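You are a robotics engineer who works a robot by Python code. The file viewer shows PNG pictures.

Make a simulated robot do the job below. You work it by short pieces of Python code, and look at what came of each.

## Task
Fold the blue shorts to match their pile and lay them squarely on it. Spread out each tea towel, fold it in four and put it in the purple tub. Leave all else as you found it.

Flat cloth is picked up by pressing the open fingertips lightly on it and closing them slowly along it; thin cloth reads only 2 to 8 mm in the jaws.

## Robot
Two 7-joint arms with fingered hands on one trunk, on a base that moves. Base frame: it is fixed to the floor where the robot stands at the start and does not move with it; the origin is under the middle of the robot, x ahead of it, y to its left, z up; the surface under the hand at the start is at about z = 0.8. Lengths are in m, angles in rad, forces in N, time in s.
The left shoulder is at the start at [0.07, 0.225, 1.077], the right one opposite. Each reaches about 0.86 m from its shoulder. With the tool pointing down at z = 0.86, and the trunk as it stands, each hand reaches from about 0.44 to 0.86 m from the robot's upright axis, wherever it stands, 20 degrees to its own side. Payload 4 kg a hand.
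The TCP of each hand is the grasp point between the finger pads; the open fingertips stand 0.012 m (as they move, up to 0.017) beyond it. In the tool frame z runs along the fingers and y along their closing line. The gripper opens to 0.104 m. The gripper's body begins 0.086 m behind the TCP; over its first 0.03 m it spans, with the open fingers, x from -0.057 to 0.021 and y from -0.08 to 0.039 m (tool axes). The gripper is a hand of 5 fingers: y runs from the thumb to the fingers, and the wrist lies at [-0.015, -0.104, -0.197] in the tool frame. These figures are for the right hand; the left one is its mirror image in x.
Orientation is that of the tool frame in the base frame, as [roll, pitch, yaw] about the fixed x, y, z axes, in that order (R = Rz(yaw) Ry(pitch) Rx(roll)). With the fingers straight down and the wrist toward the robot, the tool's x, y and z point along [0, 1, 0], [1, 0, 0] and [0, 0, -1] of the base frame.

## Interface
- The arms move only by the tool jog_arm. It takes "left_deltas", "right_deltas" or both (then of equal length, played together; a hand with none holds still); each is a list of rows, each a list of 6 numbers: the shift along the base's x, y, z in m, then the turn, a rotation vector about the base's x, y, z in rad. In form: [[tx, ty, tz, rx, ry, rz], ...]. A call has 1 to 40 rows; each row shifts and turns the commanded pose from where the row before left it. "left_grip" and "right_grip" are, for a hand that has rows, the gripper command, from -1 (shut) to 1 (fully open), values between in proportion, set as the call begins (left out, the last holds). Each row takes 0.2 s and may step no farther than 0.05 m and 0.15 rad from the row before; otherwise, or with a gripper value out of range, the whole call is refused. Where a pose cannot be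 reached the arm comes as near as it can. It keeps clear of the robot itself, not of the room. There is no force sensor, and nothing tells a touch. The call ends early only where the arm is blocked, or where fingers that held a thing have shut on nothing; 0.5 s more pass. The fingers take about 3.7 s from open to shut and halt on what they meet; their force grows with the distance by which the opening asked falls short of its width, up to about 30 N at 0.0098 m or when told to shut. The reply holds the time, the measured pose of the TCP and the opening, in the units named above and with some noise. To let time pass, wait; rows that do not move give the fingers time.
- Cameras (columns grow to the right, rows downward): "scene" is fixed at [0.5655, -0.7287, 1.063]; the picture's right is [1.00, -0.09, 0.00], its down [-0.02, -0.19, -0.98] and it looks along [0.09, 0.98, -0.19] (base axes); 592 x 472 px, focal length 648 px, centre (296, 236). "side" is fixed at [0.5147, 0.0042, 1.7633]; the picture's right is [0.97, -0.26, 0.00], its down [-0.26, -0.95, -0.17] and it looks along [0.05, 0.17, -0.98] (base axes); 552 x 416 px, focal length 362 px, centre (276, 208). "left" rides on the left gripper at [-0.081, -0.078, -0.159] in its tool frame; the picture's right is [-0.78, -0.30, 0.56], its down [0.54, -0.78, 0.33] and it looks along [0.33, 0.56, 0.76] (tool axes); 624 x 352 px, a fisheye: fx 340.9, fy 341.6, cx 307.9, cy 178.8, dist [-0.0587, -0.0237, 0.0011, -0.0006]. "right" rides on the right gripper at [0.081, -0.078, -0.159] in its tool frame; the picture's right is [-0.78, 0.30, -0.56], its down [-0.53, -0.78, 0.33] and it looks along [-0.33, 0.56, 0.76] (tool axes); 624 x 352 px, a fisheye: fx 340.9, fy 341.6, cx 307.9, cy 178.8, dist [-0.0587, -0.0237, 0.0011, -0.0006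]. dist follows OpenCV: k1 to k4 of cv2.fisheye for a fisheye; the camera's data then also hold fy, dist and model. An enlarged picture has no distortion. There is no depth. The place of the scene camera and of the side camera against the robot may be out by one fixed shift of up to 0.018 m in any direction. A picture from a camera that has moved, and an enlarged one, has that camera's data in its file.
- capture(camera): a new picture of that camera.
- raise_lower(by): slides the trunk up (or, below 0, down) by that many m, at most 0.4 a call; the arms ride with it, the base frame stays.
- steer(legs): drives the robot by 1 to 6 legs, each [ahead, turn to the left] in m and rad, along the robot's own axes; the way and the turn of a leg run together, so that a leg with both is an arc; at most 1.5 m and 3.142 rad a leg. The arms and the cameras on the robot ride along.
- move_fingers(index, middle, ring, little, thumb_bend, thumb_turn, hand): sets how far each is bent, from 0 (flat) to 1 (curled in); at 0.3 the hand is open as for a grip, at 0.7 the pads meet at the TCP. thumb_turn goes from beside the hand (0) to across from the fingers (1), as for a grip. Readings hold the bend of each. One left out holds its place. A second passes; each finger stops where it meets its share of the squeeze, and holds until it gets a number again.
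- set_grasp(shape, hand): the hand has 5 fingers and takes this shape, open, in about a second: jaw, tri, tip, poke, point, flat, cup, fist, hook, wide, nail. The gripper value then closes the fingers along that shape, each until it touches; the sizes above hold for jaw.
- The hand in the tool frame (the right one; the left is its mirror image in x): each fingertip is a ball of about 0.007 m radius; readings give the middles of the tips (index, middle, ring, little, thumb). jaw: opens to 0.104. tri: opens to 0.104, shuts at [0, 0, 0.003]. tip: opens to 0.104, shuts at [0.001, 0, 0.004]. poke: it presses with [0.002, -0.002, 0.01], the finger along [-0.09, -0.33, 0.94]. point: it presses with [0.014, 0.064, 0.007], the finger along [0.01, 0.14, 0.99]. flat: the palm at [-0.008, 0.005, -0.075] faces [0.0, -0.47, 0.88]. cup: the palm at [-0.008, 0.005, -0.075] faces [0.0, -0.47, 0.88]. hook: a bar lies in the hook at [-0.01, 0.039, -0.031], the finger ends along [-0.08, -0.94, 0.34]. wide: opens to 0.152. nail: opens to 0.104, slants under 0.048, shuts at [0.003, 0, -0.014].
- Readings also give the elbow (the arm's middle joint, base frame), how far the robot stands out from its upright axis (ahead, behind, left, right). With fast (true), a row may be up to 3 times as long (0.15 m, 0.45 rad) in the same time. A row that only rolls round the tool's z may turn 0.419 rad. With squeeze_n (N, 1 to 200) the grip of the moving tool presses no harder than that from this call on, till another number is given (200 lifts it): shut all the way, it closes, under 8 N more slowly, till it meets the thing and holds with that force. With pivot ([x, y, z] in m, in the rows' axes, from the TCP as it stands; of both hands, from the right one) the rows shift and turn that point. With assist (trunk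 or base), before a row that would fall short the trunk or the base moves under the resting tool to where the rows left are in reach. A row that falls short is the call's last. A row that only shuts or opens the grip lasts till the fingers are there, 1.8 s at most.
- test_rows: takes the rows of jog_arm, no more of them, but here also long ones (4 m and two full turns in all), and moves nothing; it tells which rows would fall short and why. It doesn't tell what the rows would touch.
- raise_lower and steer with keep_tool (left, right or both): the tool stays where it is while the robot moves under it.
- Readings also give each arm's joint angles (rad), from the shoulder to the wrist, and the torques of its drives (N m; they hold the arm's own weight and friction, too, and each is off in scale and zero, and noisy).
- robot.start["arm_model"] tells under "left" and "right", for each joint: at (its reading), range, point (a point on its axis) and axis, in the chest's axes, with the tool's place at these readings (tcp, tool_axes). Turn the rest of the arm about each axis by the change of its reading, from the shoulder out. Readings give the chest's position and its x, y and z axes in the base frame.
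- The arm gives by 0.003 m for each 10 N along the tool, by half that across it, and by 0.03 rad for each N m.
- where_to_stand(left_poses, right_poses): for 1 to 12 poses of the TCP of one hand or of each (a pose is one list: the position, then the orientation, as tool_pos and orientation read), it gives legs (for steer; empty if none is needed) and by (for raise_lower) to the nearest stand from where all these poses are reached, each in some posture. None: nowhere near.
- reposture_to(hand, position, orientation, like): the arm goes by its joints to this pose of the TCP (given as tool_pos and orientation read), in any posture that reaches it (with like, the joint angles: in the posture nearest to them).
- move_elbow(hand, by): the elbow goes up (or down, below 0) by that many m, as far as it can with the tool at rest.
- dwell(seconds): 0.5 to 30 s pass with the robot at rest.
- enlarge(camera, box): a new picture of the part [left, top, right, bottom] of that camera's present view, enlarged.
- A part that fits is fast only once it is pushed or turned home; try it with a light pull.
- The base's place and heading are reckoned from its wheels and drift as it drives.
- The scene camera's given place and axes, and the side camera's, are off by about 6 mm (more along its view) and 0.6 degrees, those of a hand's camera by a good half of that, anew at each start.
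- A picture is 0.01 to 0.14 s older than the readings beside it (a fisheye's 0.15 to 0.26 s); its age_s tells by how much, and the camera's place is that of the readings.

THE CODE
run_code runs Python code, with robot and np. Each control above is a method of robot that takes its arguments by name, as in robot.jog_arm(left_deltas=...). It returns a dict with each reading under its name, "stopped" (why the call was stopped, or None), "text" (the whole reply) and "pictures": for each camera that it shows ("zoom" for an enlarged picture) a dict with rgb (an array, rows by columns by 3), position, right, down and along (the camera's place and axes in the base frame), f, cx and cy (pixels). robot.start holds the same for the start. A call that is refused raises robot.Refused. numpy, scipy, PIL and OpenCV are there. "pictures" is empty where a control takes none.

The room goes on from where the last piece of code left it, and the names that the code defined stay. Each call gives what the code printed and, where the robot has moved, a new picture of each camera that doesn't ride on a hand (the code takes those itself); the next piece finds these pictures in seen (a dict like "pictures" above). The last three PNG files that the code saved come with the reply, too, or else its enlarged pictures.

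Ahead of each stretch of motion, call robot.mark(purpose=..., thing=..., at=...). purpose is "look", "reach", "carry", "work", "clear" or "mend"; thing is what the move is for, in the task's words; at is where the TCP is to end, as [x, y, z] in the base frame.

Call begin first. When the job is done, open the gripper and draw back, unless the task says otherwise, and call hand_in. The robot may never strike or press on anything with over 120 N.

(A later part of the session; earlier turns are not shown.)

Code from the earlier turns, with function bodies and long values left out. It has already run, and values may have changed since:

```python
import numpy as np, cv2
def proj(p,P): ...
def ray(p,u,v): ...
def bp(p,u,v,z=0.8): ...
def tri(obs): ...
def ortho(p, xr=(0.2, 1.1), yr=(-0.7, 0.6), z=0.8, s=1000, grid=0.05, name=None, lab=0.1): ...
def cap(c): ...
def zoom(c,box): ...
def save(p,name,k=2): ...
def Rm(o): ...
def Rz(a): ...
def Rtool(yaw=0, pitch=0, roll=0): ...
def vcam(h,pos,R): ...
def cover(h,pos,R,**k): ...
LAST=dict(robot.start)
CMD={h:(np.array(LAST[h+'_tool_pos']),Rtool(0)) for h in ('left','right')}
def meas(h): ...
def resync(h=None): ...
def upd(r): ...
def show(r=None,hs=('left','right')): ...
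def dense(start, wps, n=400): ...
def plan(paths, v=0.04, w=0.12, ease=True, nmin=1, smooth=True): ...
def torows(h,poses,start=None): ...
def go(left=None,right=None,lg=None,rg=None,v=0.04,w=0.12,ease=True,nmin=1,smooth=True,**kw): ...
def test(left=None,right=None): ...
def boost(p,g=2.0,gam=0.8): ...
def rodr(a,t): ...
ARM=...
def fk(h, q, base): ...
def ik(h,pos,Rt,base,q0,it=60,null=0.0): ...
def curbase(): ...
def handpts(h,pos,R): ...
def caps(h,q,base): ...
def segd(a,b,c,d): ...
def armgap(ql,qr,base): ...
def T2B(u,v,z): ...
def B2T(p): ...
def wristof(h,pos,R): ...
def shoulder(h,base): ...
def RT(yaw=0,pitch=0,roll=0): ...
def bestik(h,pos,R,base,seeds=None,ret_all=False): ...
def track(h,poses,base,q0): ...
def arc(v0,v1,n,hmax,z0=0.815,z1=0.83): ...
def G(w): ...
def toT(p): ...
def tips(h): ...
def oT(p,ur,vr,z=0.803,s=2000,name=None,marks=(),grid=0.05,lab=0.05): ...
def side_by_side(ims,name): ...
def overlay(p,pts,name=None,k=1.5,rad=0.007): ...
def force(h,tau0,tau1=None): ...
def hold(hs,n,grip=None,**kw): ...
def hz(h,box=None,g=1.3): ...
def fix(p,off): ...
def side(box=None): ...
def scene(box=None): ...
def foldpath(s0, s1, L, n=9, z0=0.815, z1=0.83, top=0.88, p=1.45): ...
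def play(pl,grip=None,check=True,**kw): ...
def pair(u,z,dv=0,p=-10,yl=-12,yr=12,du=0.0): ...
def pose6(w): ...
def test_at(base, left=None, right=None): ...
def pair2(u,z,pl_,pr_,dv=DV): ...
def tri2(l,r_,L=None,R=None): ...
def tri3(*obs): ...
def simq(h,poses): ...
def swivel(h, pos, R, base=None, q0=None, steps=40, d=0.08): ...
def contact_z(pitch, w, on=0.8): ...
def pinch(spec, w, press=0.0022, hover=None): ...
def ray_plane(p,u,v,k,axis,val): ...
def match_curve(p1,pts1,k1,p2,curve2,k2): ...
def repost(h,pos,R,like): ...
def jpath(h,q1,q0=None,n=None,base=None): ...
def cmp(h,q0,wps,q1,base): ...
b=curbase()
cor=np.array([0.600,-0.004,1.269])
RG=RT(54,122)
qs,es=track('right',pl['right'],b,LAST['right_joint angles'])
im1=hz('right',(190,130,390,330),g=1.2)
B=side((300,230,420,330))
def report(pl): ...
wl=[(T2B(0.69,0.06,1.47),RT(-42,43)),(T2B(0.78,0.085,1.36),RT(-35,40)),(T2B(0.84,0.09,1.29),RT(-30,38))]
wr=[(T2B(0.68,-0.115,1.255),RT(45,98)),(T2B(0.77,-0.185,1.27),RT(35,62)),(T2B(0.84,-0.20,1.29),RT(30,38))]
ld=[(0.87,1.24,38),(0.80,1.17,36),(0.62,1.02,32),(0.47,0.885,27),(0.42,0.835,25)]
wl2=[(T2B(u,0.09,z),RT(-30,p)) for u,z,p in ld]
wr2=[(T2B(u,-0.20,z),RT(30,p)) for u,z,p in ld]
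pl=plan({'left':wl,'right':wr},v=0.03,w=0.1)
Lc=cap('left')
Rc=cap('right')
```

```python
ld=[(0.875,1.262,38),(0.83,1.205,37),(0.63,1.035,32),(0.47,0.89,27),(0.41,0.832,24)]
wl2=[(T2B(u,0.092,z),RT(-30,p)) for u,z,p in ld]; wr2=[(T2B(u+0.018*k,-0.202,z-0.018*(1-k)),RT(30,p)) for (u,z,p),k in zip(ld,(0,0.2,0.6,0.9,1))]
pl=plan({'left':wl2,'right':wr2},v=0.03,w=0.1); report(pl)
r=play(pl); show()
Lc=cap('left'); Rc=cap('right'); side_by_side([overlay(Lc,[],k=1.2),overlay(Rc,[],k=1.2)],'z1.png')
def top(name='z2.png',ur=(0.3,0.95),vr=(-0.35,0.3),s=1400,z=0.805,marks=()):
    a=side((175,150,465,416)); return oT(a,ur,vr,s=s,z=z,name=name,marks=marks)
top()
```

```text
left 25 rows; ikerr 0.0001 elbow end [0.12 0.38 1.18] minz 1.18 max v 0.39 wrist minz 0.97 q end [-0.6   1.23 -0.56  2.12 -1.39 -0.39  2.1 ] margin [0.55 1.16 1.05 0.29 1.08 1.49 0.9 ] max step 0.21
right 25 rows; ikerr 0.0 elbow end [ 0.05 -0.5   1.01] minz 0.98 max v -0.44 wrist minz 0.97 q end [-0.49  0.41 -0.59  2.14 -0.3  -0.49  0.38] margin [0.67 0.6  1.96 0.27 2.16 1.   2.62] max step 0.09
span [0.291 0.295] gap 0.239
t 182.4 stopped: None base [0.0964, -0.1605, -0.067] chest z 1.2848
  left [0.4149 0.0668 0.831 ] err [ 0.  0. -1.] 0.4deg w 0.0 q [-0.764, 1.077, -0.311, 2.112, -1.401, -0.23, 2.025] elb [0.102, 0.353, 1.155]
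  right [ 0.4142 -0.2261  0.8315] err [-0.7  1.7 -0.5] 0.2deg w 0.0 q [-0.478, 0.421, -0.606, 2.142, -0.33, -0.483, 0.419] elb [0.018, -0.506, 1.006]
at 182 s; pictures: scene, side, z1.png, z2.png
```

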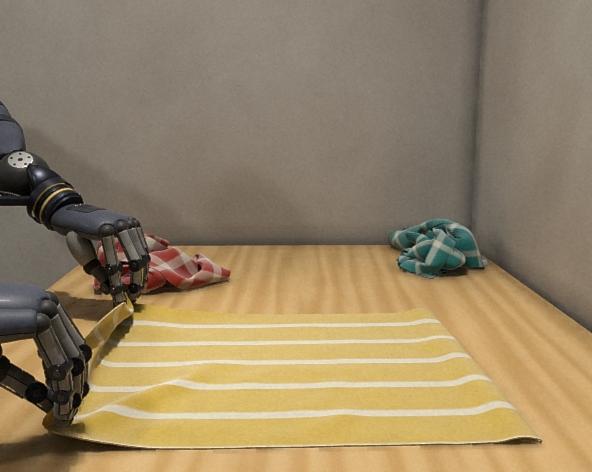

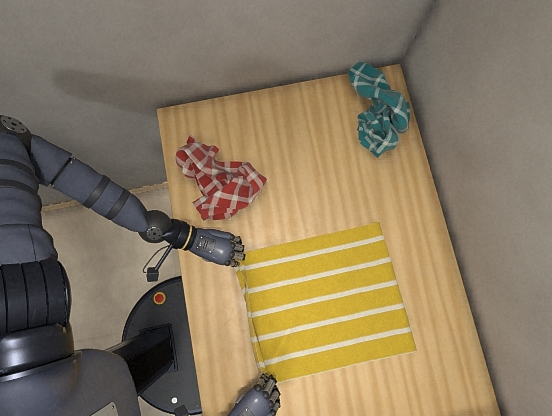

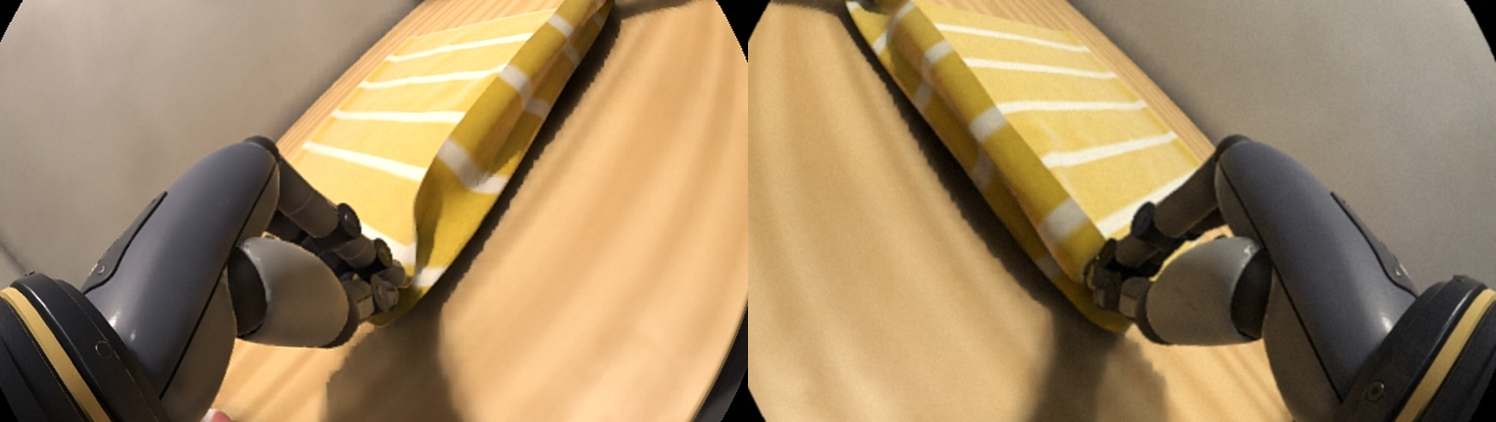

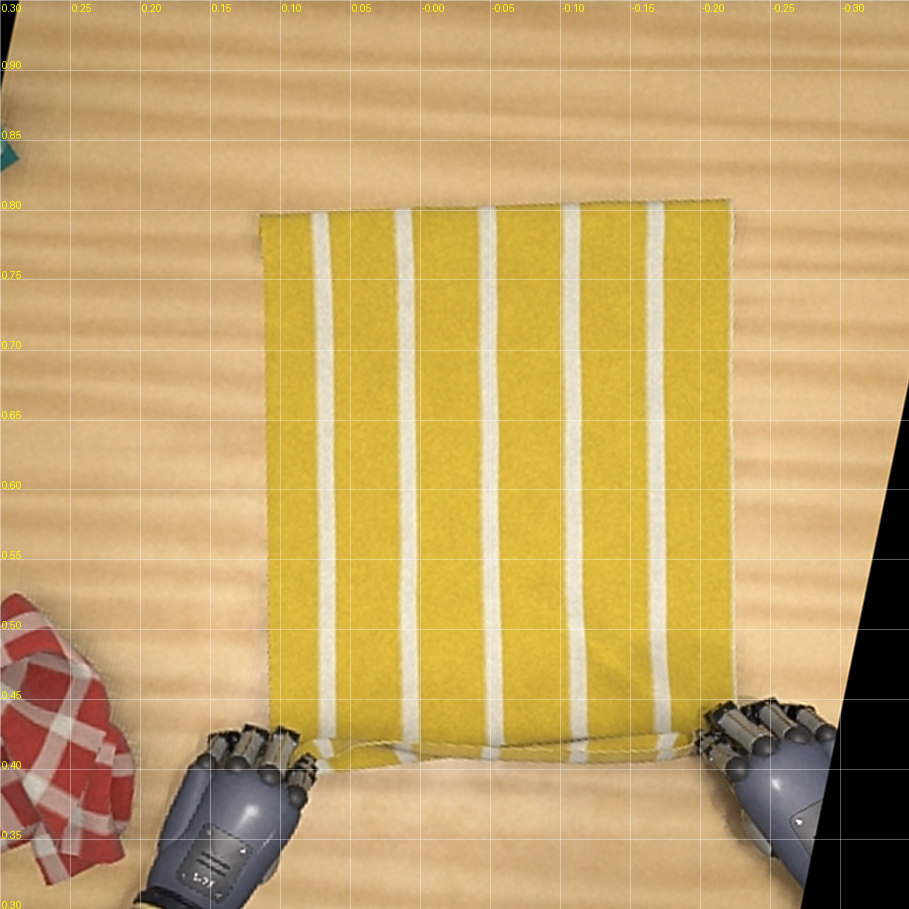

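```python
A=scene((400,290,580,460)); save(boost(A,1.2),'z1.png',2)
A=scene((20,270,220,460)); save(boost(A,1.2),'z2.png',2)
```

```text
at 182 s; pictures: z1.png, z2.png
```

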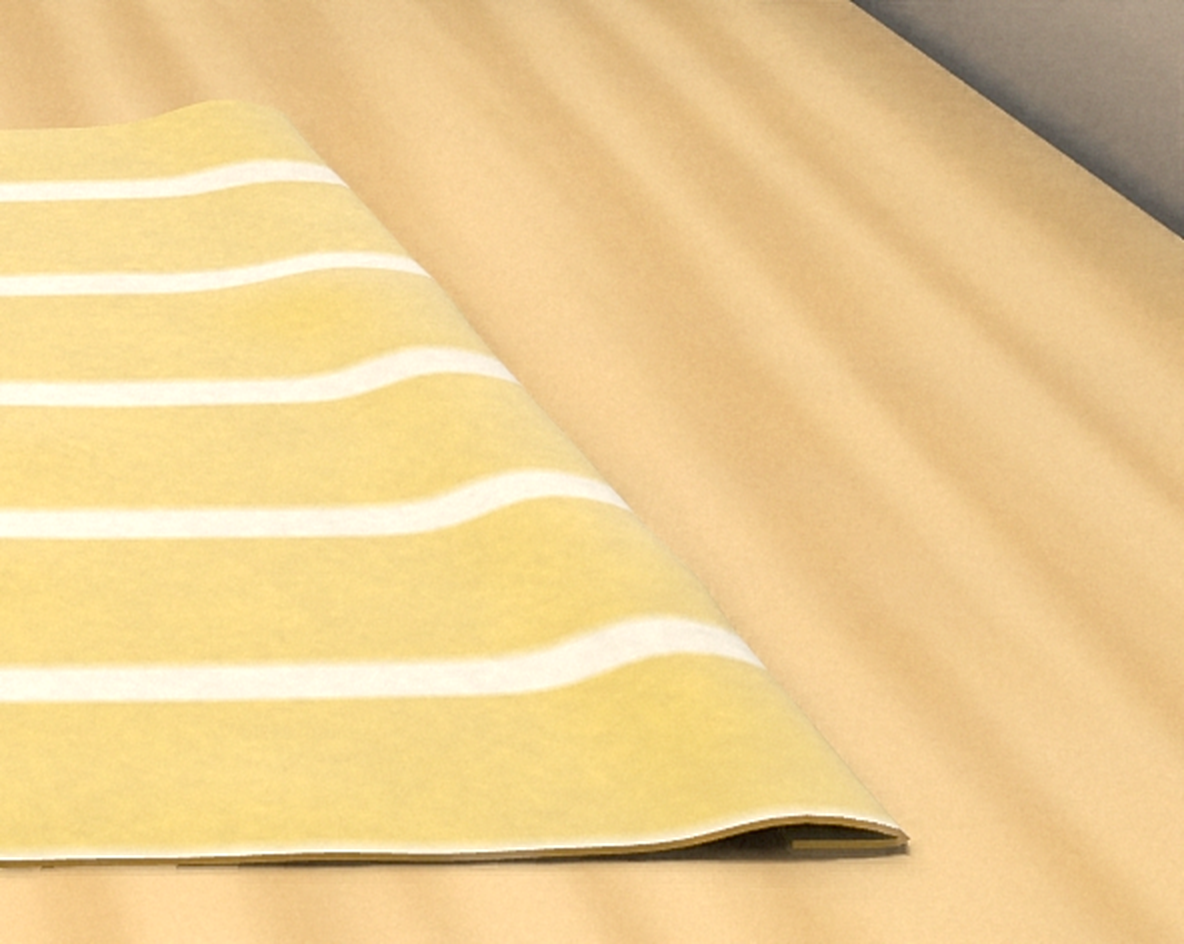

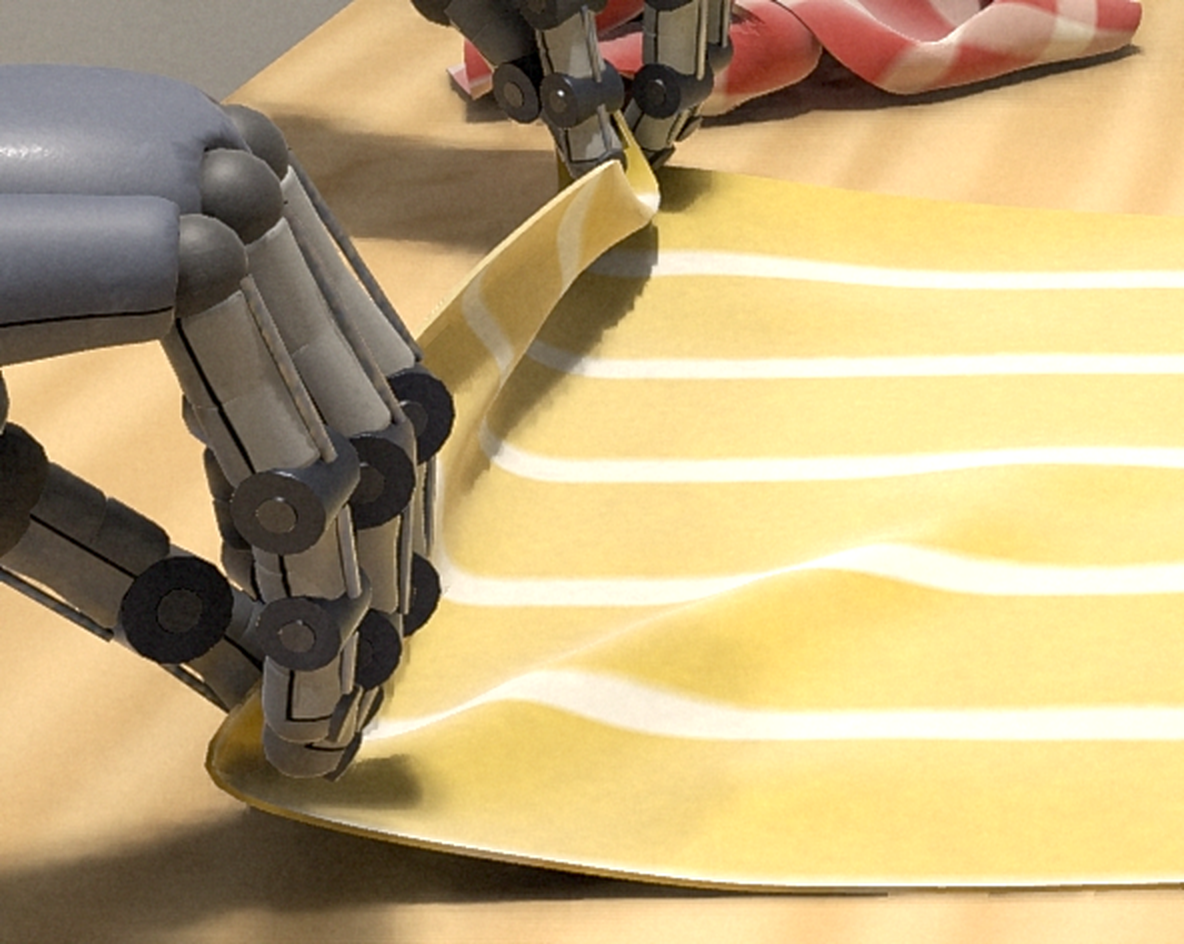

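```python
robot.mark(purpose='clear',thing='yellow tea towel',at=T2B(0.42,-0.25,0.90).round(3).tolist())
r=go(left=[(T2B(0.398,0.096,0.828),RT(-30,24))],right=[(T2B(0.414,-0.206,0.828),RT(30,24))],lg=G(0.04),rg=G(0.04),nmin=5)
wl=[(T2B(0.385,0.135,0.845),RT(-30,20)),(T2B(0.45,0.16,0.93),RT(-24,10))]; wr=[(T2B(0.40,-0.245,0.845),RT(30,20)),(T2B(0.46,-0.27,0.93),RT(24,10))]
pl=plan({'left':wl,'right':wr},v=0.035); report(pl); r=play(pl); show()
top()
```

```text
left 6 rows; ikerr 0.0002 elbow end [0.08 0.38 1.21] minz 1.18 max v 0.39 wrist minz 0.97 q end [-1.09  1.17  0.45  2.35  0.66 -0.46  0.37] margin [0.   1.27 2.12 0.16 1.3  1.55 0.76] max step 1.96
right 6 rows; ikerr 0.0 elbow end [ 0.14 -0.55  1.01] minz 1.01 max v -0.52 wrist minz 0.97 q end [-0.19  0.58 -0.52  2.48  0.09 -1.2   0.41] margin [0.59 0.88 2.   0.03 2.54 0.8  2.56] max step 0.2
span [0.333 0.43 ] gap 0.275
t 185.7 stopped: None base [0.0964, -0.1605, -0.067] chest z 1.2853
  left [0.4598 0.1329 0.9297] err [ 0.9  0.7 -0.3] 0.3deg w 0.0408 q [-0.735, 2.059, -0.407, 2.342, -0.885, -0.634, 2.409] elb [0.312, 0.347, 1.383]
  right [ 0.4421 -0.2965  0.9306] err [-0.6  1.1  0.6] 0.2deg w 0.0404 q [-0.19, 0.579, -0.525, 2.478, 0.087, -1.206, 0.421] elb [0.105, -0.559, 1.006]
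at 186 s; pictures: scene, side, z2.png
```

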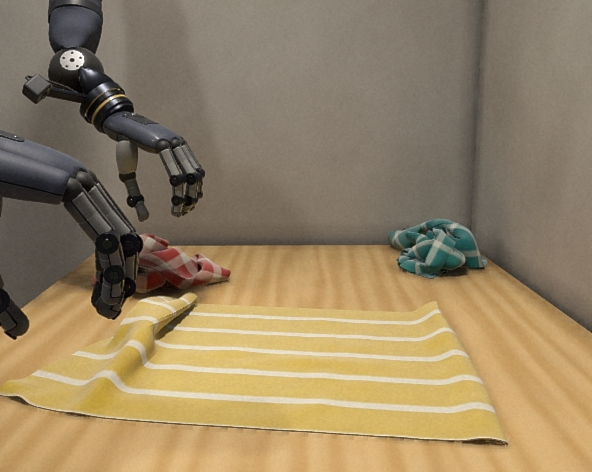

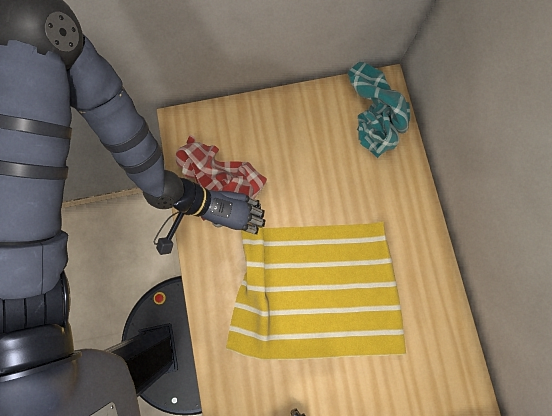

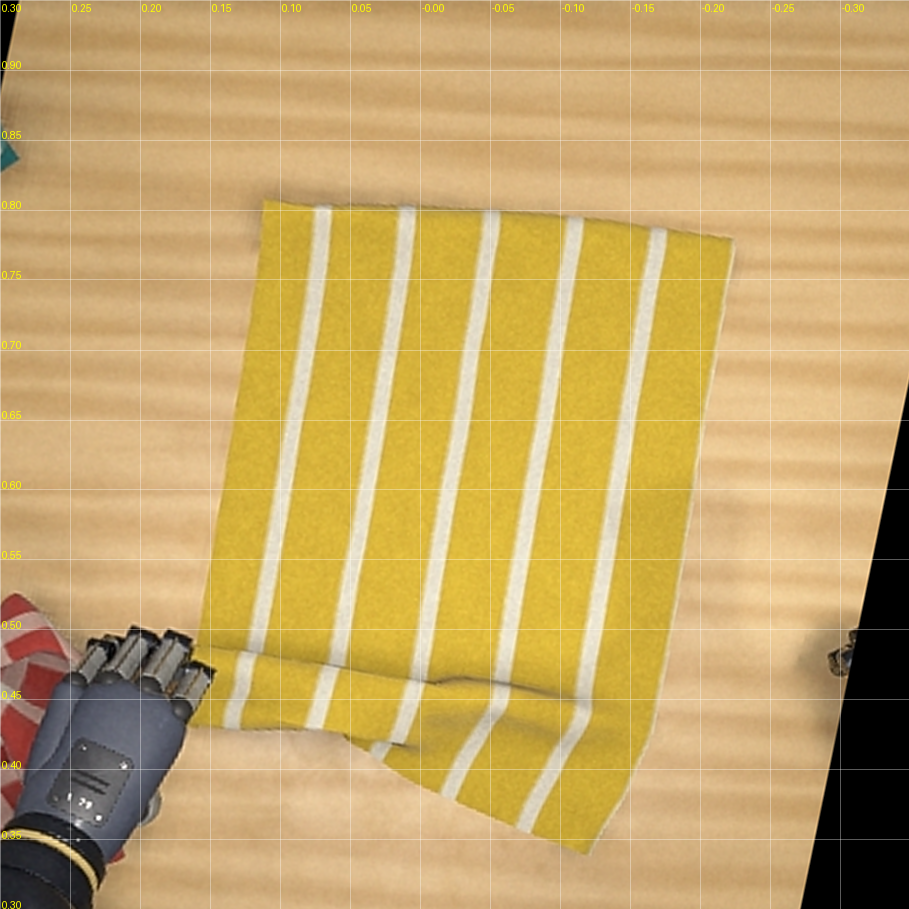

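```python
A=scene((0,260,240,440)); save(boost(A,1.2),'z1.png',2)
Lc=cap('left'); save(Lc,'left.png'); zl=zoom('left',(280,130,560,352)); save(zl,'z2.png',1.5)
print(LAST['left_fingertips'])
```

```text
[[-0.0062, 0.0269, 0.0047], [0.0112, 0.027, 0.0036], [0.0286, 0.0263, 0.0008], [0.0426, 0.0298, -0.0119], [-0.0003, -0.0279, 0.0036]]
at 186 s; pictures: z1.png, left.png, z2.png
```

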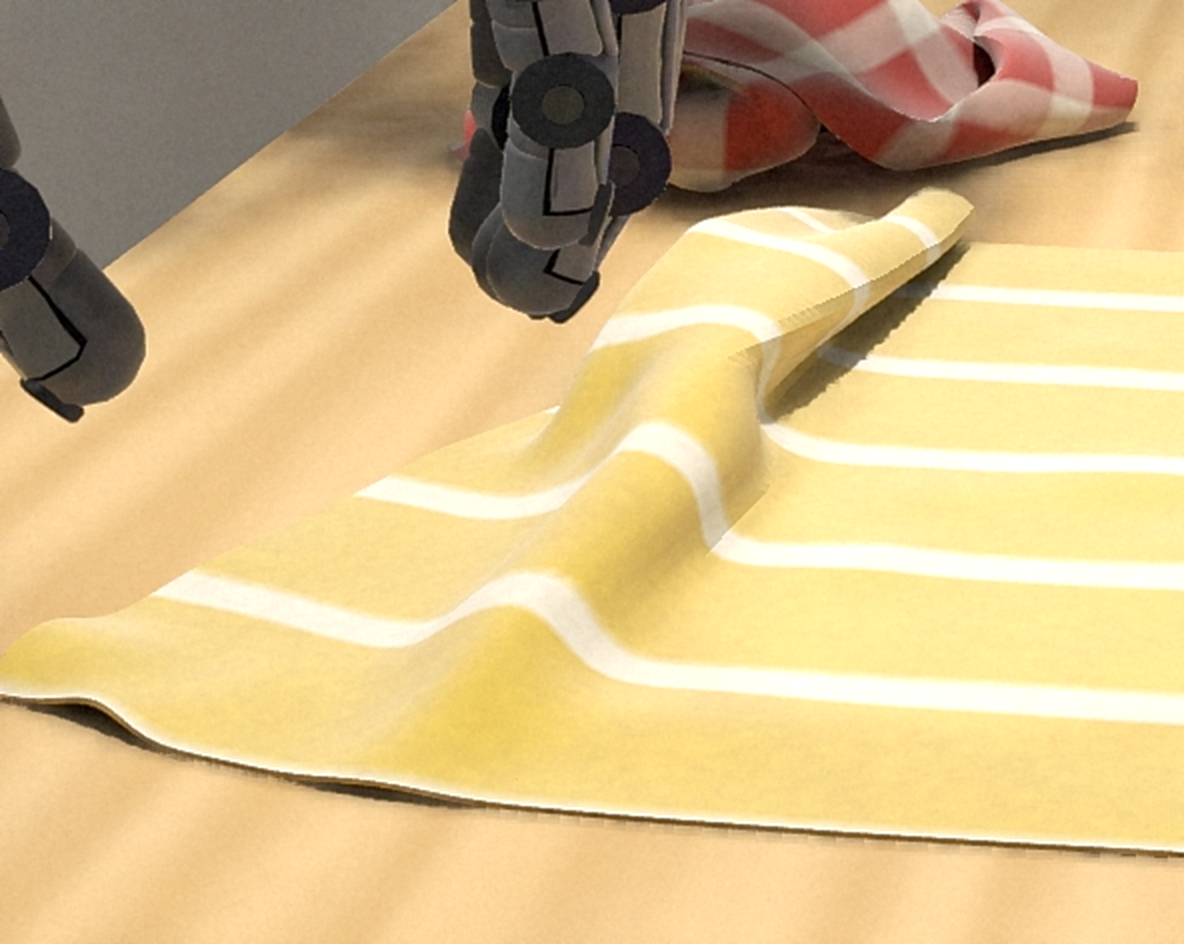

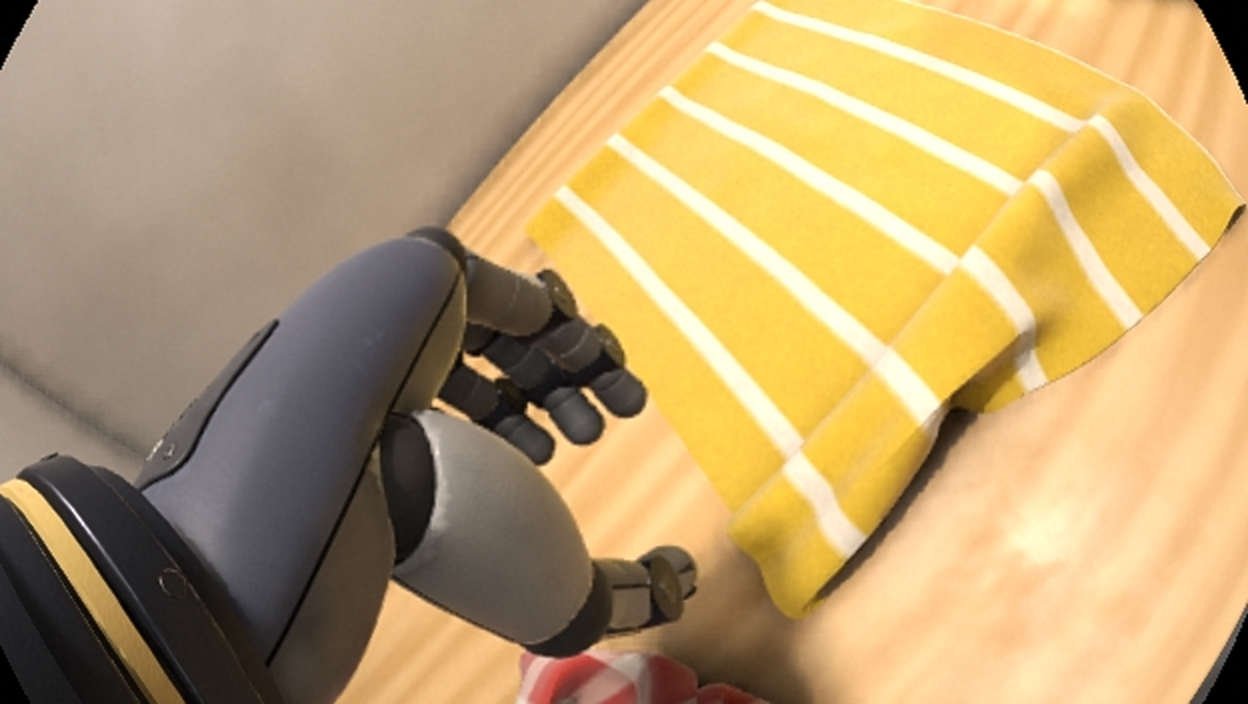

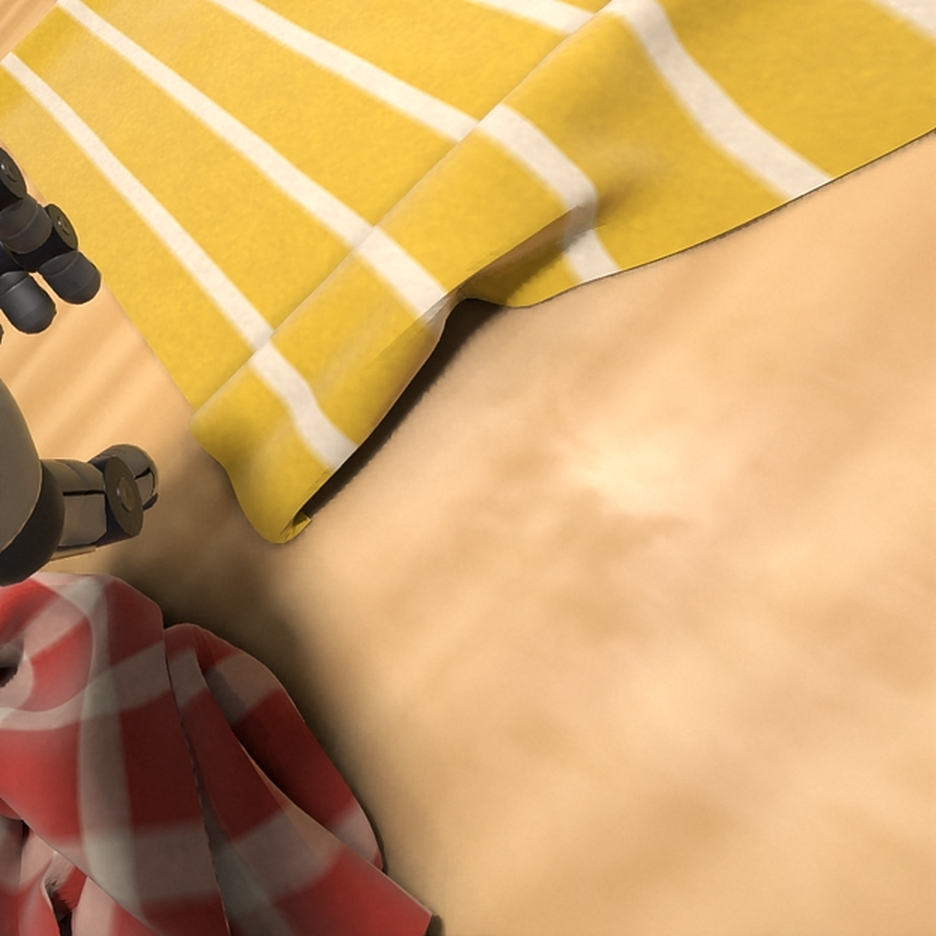

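```python
print('near fold',[B2T(bp(zl,u/1.5,v/1.5,0.812)).round(3) for u,v in ((285,541),(350,458),(420,365))],'ridge',[B2T(bp(zl,u/1.5,v/1.5,0.82)).round(3) for u,v in ((192,422),(260,350))])
for yaw,p in ((-10,0),(-25,0),(-10,-8)):
    R=RT(yaw,p); W=[(T2B(0.44,0.147,0.86),R),(T2B(0.437,0.147,0.8175),R),(T2B(0.42,0.15,0.845),R),(T2B(0.372,0.158,0.83),R),(T2B(0.372,0.158,0.88),R),(T2B(0.6,0.13,0.93),RT(-10,0)),(T2B(0.78,0.09,0.85),RT(-10,-6))]
    report(plan({'left':W},v=0.02))
```

```text
near fold [array([0.429, 0.169, 0.812]), array([0.43 , 0.133, 0.812]), array([0.432, 0.092, 0.812])] ridge [array([0.483, 0.162, 0.82 ]), array([0.48 , 0.122, 0.82 ])]
left 36 rows; ikerr 0.1212 elbow end [0.44 0.24 1.38] minz 1.22 max v 0.4 wrist minz 1.03 q end [-1.15  2.57  0.35  1.6   0.93 -0.19  1.48] margin [0.   0.   2.22 0.05 1.94 1.17 0.66] max step 0.59
left 36 rows; ikerr 0.1212 elbow end [0.44 0.24 1.38] minz 1.24 max v 0.4 wrist minz 1.03 q end [-1.15  2.57  0.35  1.6   0.93 -0.19  1.48] margin [0.   0.   2.1  0.1  1.94 1.35 0.64] max step 0.39
left 36 rows; ikerr 0.1212 elbow end [0.44 0.24 1.38] minz 1.3 max v 0.39 wrist minz 1.06 q end [-1.15  2.57  0.35  1.6   0.93 -0.19  1.48] margin [0.   0.   2.22 0.05 1.94 1.24 0.65] max step 0.29
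at 186 s; pictures: none, as the robot has not moved
```

```python
sw=swivel('left',*CMD['left'],steps=60)
R=RT(-12,-3)
W=[(T2B(0.44,0.147,0.86),R),(T2B(0.437,0.147,0.8175),R),(T2B(0.42,0.15,0.845),R),(T2B(0.372,0.158,0.83),R),(T2B(0.372,0.158,0.88),R),(T2B(0.6,0.13,0.93),RT(-10,-3)),(T2B(0.78,0.09,0.85),RT(-10,-6))]
pl=plan({'left':W},v=0.02); lo,hi=ARM['left']['rng'].T
for k,el,q in sw[::5]:
    qs,es=track('left',pl['left'],curbase(),q); E=np.array([B2T(fk('left',x,curbase())[2][3]) for x in qs])
    print(k,el.round(2),q.round(2),'| err',es.max().round(3),'end',qs[-1].round(2),E[-1].round(2),'minz',E[:,2].min().round(2),'margin',np.minimum(qs-lo,hi-qs).min().round(2),'step',np.abs(np.diff(qs,axis=0)).max().round(2))
```

```text
-52 [0.11 0.39 1.25] [ 1.84  1.84 -2.56  2.35  0.41 -0.38  0.71] | err 0.0 end [ 1.44  0.52 -2.17  1.05  1.46 -0.45  0.6 ] [0.47 0.22 1.24] minz 1.24 margin 0.0 step 0.3
-47 [0.12 0.4  1.27] [ 1.63  1.77 -2.4   2.35  0.23 -0.35  0.93] | err 0.0 end [ 1.44  0.52 -2.17  1.05  1.46 -0.45  0.6 ] [0.47 0.22 1.24] minz 1.24 margin 0.0 step 0.23
-42 [0.14 0.4  1.28] [ 1.39  1.74 -2.19  2.35  0.08 -0.34  1.11] | err 0.0 end [ 1.37  0.56 -2.01  1.05  1.36 -0.52  0.58] [0.46 0.23 1.22] minz 1.22 margin 0.05 step 0.13
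-37 [0.15 0.4  1.29] [ 1.12  1.71 -1.95  2.35 -0.04 -0.34  1.26] | err 0.0 end [ 1.24  0.59 -1.73  1.05  1.21 -0.64  0.51] [0.45 0.24 1.19] minz 1.19 margin 0.05 step 0.13
-32 [0.16 0.4  1.3 ] [ 0.85  1.7  -1.7   2.35 -0.14 -0.35  1.38] | err 0.0 end [ 1.1   0.59 -1.45  1.05  1.07 -0.75  0.44] [0.43 0.24 1.16] minz 1.16 margin 0.05 step 0.13
-27 [0.17 0.4  1.31] [ 0.58  1.7  -1.45  2.35 -0.23 -0.35  1.48] | err 0.0 end [ 0.97  0.57 -1.18  1.05  0.94 -0.85  0.35] [0.42 0.23 1.13] minz 1.13 margin 0.05 step 0.13
-22 [0.18 0.4  1.31] [ 0.3   1.71 -1.2   2.35 -0.32 -0.36  1.6 ] | err 0.0 end [ 0.87  0.51 -0.94  1.05  0.81 -0.93  0.26] [0.41 0.22 1.1 ] minz 1.1 margin 0.05 step 0.16
-17 [0.19 0.4  1.32] [ 0.03  1.74 -0.95  2.35 -0.42 -0.38  1.72] | err 0.0 end [ 0.79  0.45 -0.74  1.05  0.7  -1.    0.17] [0.4  0.2  1.08] minz 1.08 margin 0.05 step 0.22
-12 [0.2  0.4  1.34] [-0.23  1.78 -0.73  2.35 -0.54 -0.41  1.88] | err 0.0 end [ 0.77  0.44 -0.69  1.05  0.67 -1.01  0.15] [0.4  0.2  1.08] minz 1.07 margin 0.0 step 0.42
-7 [0.23 0.39 1.35] [-0.47  1.86 -0.55  2.35 -0.68 -0.47  2.08] | err 0.049 end [ 0.77  0.44 -0.69  1.05  0.67 -1.01  0.15] [0.4  0.2  1.08] minz 1.07 margin 0.0 step 0.77
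-2 [0.27 0.37 1.37] [-0.67  1.99 -0.43  2.35 -0.83 -0.58  2.31] | err 0.049 end [ 0.77  0.44 -0.69  1.05  0.67 -1.01  0.15] [0.4  0.2  1.08] minz 1.07 margin 0.0 step 0.85
4 [0.34 0.34 1.4 ] [-0.87  2.23 -0.39  2.35 -0.94 -0.79  2.58] | err 0.05 end [ 0.77  0.44 -0.69  1.05  0.67 -1.01  0.15] [0.4  0.2  1.08] minz 1.07 margin 0.0 step 0.68
9 [0.4  0.28 1.4 ] [-1.01  2.46 -0.41  2.35 -0.97 -1.01  2.77] | err 0.05 end [ 0.77  0.44 -0.69  1.05  0.67 -1.01  0.15] [0.4  0.2  1.08] minz 1.07 margin 0.0 step 0.76
at 186 s; pictures: none, as the robot has not moved
```

```python
robot.mark(purpose='mend',thing='yellow tea towel',at=T2B(0.372,0.158,0.83).round(3).tolist())
r=upd(robot.move_elbow(hand='left',by=-0.085)); show(hs=['left']); report(plan({'left':W},v=0.02))
```

```text
t 188.7 stopped: None base [0.0964, -0.1605, -0.067] chest z 1.2843
  left [0.4597 0.1328 0.9291] err [ 0.8  0.6 -0.9] 0.3deg w 0.0408 q [0.744, 1.705, -1.6, 2.342, -0.169, -0.337, 1.415] elb [0.185, 0.39, 1.302]
left 36 rows; ikerr 0.0003 elbow end [0.43 0.24 1.15] minz 1.15 max v 0.4 wrist minz 1.02 q end [ 1.05  0.59 -1.34  1.06  1.01 -0.79  0.4 ] margin [1.67 0.9  0.89 0.05 1.85 1.08 1.41] max step 0.13
at 189 s; pictures: scene, side
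```

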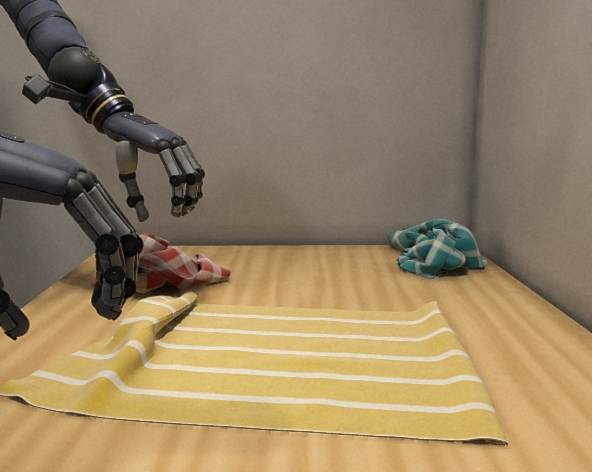

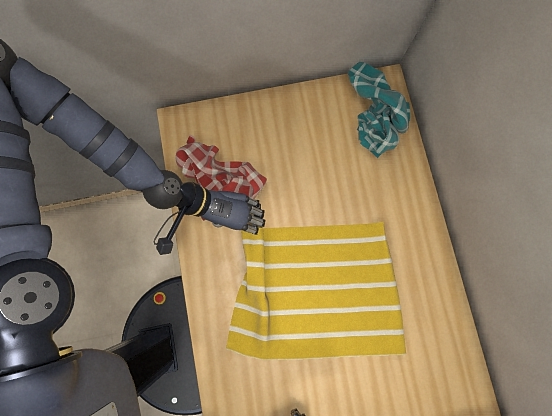

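```python
R=RT(-12,0)
r=go(left=[(T2B(0.438,0.147,0.86),R),(T2B(0.436,0.147,0.816),R)],lg=G(0.028),v=0.025)
r=hold(('left',),1,{'left':-1},squeeze_n=10); print(LAST['left_fingertips'],LAST['left_bend'])
im1=hz('left',g=1.1)
r=go(left=[(T2B(0.42,0.15,0.84),R),(T2B(0.385,0.156,0.838),R),(T2B(0.368,0.159,0.824),R)],v=0.018); show(hs=['left'])
side_by_side([im1,hz('left',g=1.1)],'z1.png'); top()
```

```text
[[-0.0068, 0.0023, 0.0038], [0.0111, 0.0009, 0.0036], [0.0284, -0.0002, -0.0001], [0.0428, 0.0026, -0.0122], [-0.0001, -0.0078, 0.0042]] [0.7, 0.71, 0.72, 0.72, 0.7, 1.0]
t 193.7 stopped: None base [0.0964, -0.1605, -0.067] chest z 1.2843
  left [0.3781 0.137  0.8229] err [ 1.1  0.8 -1.1] 0.2deg w 0.0 q [0.454, 1.499, -1.695, 2.269, -0.49, -0.7, 1.763] elb [0.219, 0.385, 1.244]
at 195 s; pictures: scene, side, z1.png, z2.png
```

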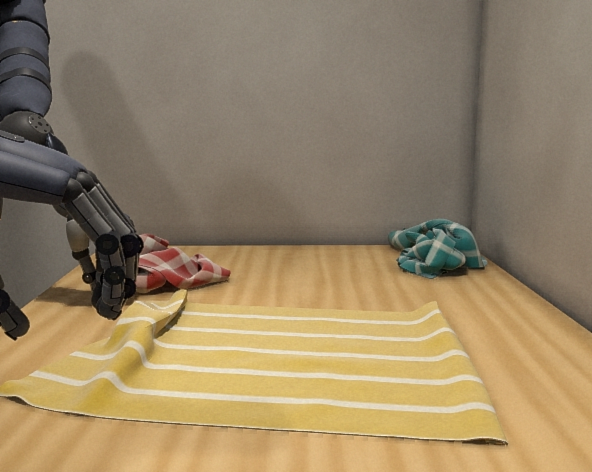

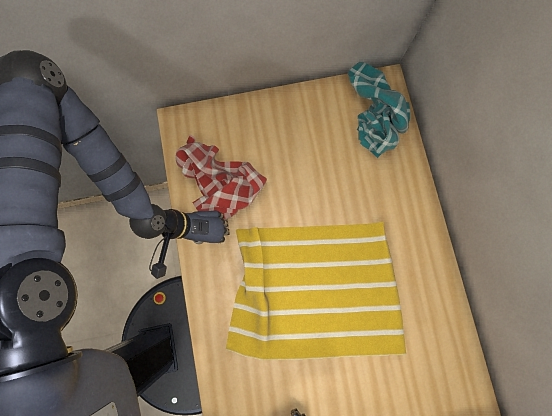

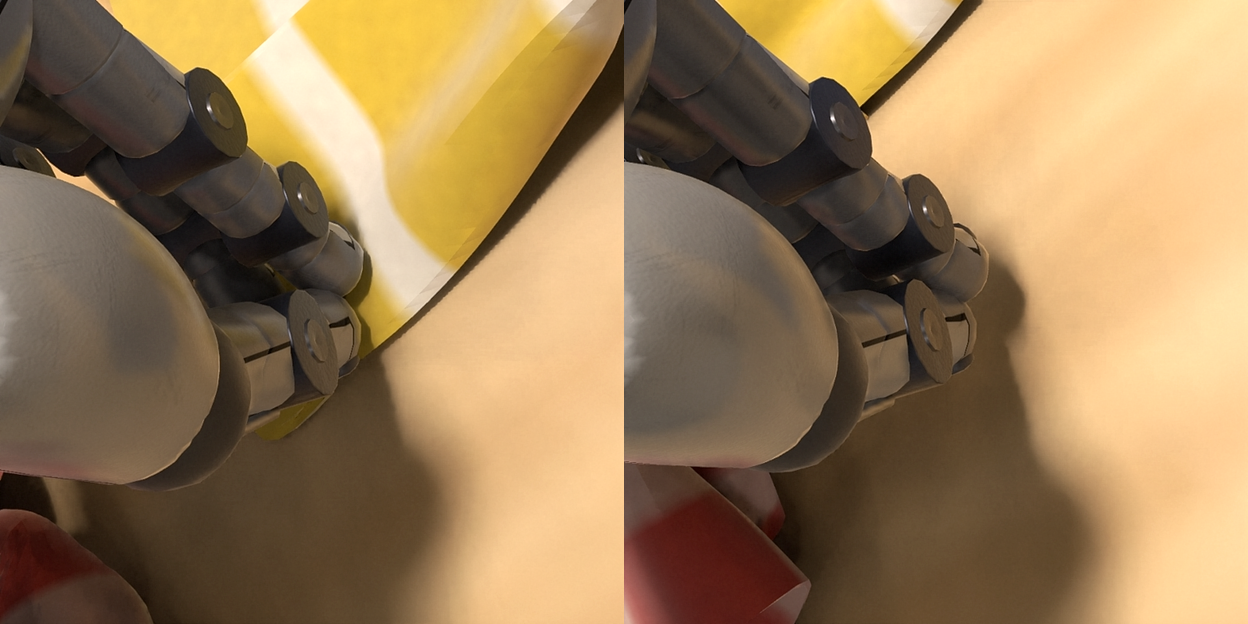

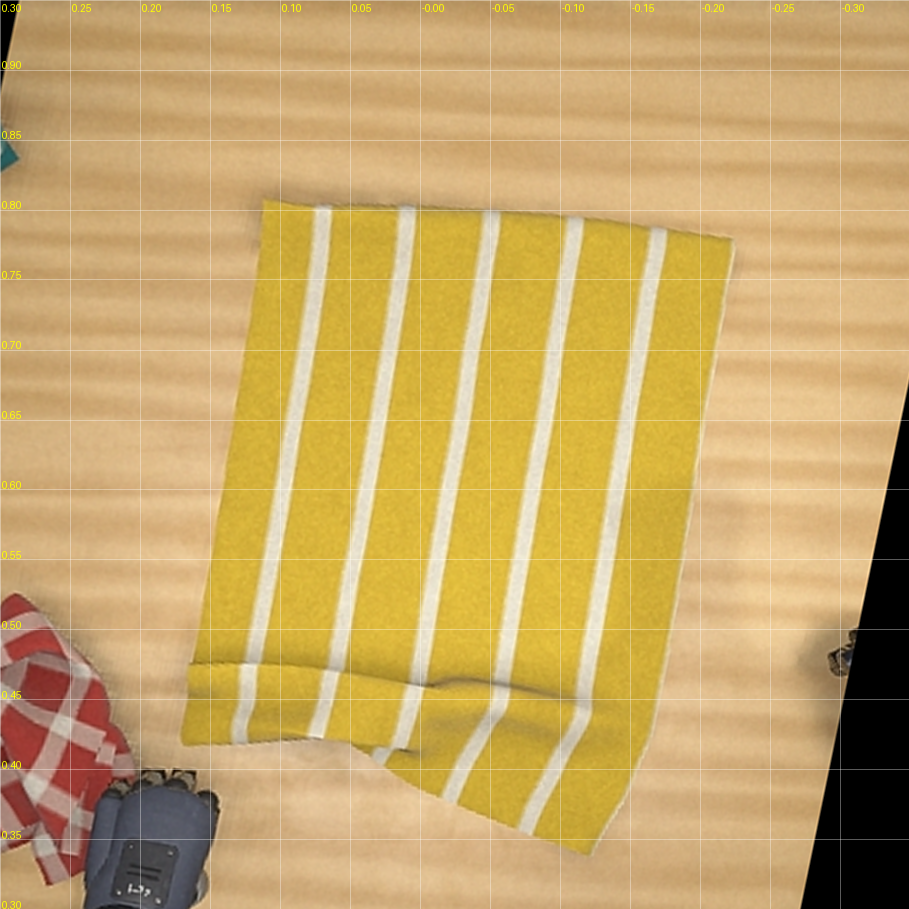

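```python
def contact_z(pitch,w,on=0.8): return on+0.0135+(w/2+0.007)*np.sin(np.radians(abs(pitch)))
def pinch(spec,w,press=0.003,via=None,sq=None):
    down={};shut={}
    for h,(u,v,yaw,p,ro) in spec.items():
        R=RT(yaw,p,ro); z0=contact_z(p,w)-press; z1=contact_z(p,0)-press-0.0003
        down[h]=(via[h] if via else [])+[(T2B(u,v,z0+0.022),R),(T2B(u,v,z0),R)]; shut[h]=[(T2B(u,v,z1),R)]
    pl=plan(down,v=0.02); play(pl,{h:G(w) for h in spec if abs(LAST[h+'_gripper_width']-w)>0.004}); e={h:round(float(meas(h)[0][2]-CMD[h][0][2])*1000,1) for h in spec}
    print('open',[LAST[h+'_gripper_width'] for h in spec])
    play(plan(shut,nmin=max(2,int(w/0.028/0.2)),ease=False),{h:-1 for h in spec},check=False,**({'squeeze_n':sq} if sq else {}))
    for h in spec:
        t=np.array(LAST[h+'_fingertips']); print(h,'give',e[h],round(float(meas(h)[0][2]-CMD[h][0][2])*1000,1),'thumb y',t[4][1],'index y',t[0][1],'middle y',t[1][1])
pinch({'left':(0.424,0.147,-12,9,0)},0.036,via={'left':[(T2B(0.385,0.155,0.85),RT(-12,3))]},sq=15)
hz('left',g=1.1).save('z1.png')
```

```text
open [0.035]
left give 1.6 1.8 thumb y 0.0012 index y 0.0019 middle y -0.0015
at 202 s; pictures: scene, side, z1.png
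```

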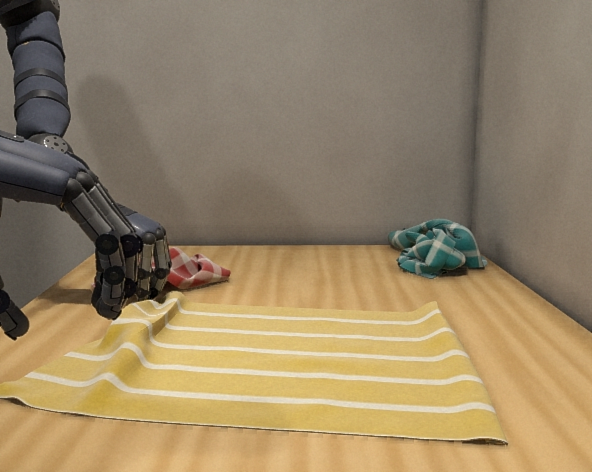

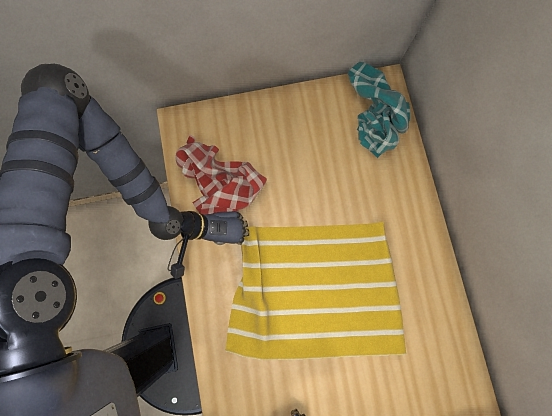

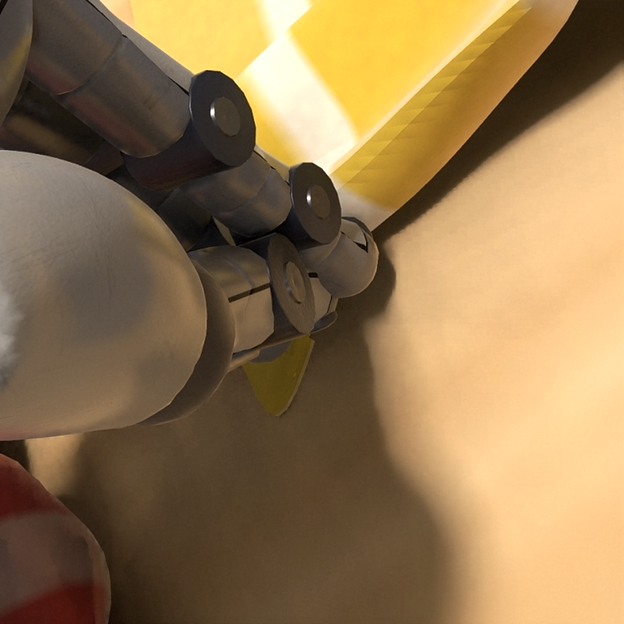

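```python
R=RT(-12,9)
r=go(left=[(T2B(0.412,0.149,0.836),R)],v=0.012); print(LAST['left_fingertips'])
hz('left',(230,100,480,352),g=1.1).save('z1.png'); top()
```

```text
[[-0.007, 0.0051, 0.0053], [0.0109, 0.0011, 0.0021], [0.0283, 0.0027, -0.0002], [0.0419, 0.0047, -0.0129], [0.0009, -0.0013, 0.0018]]
at 204 s; pictures: scene, side, z1.png, z2.png
```

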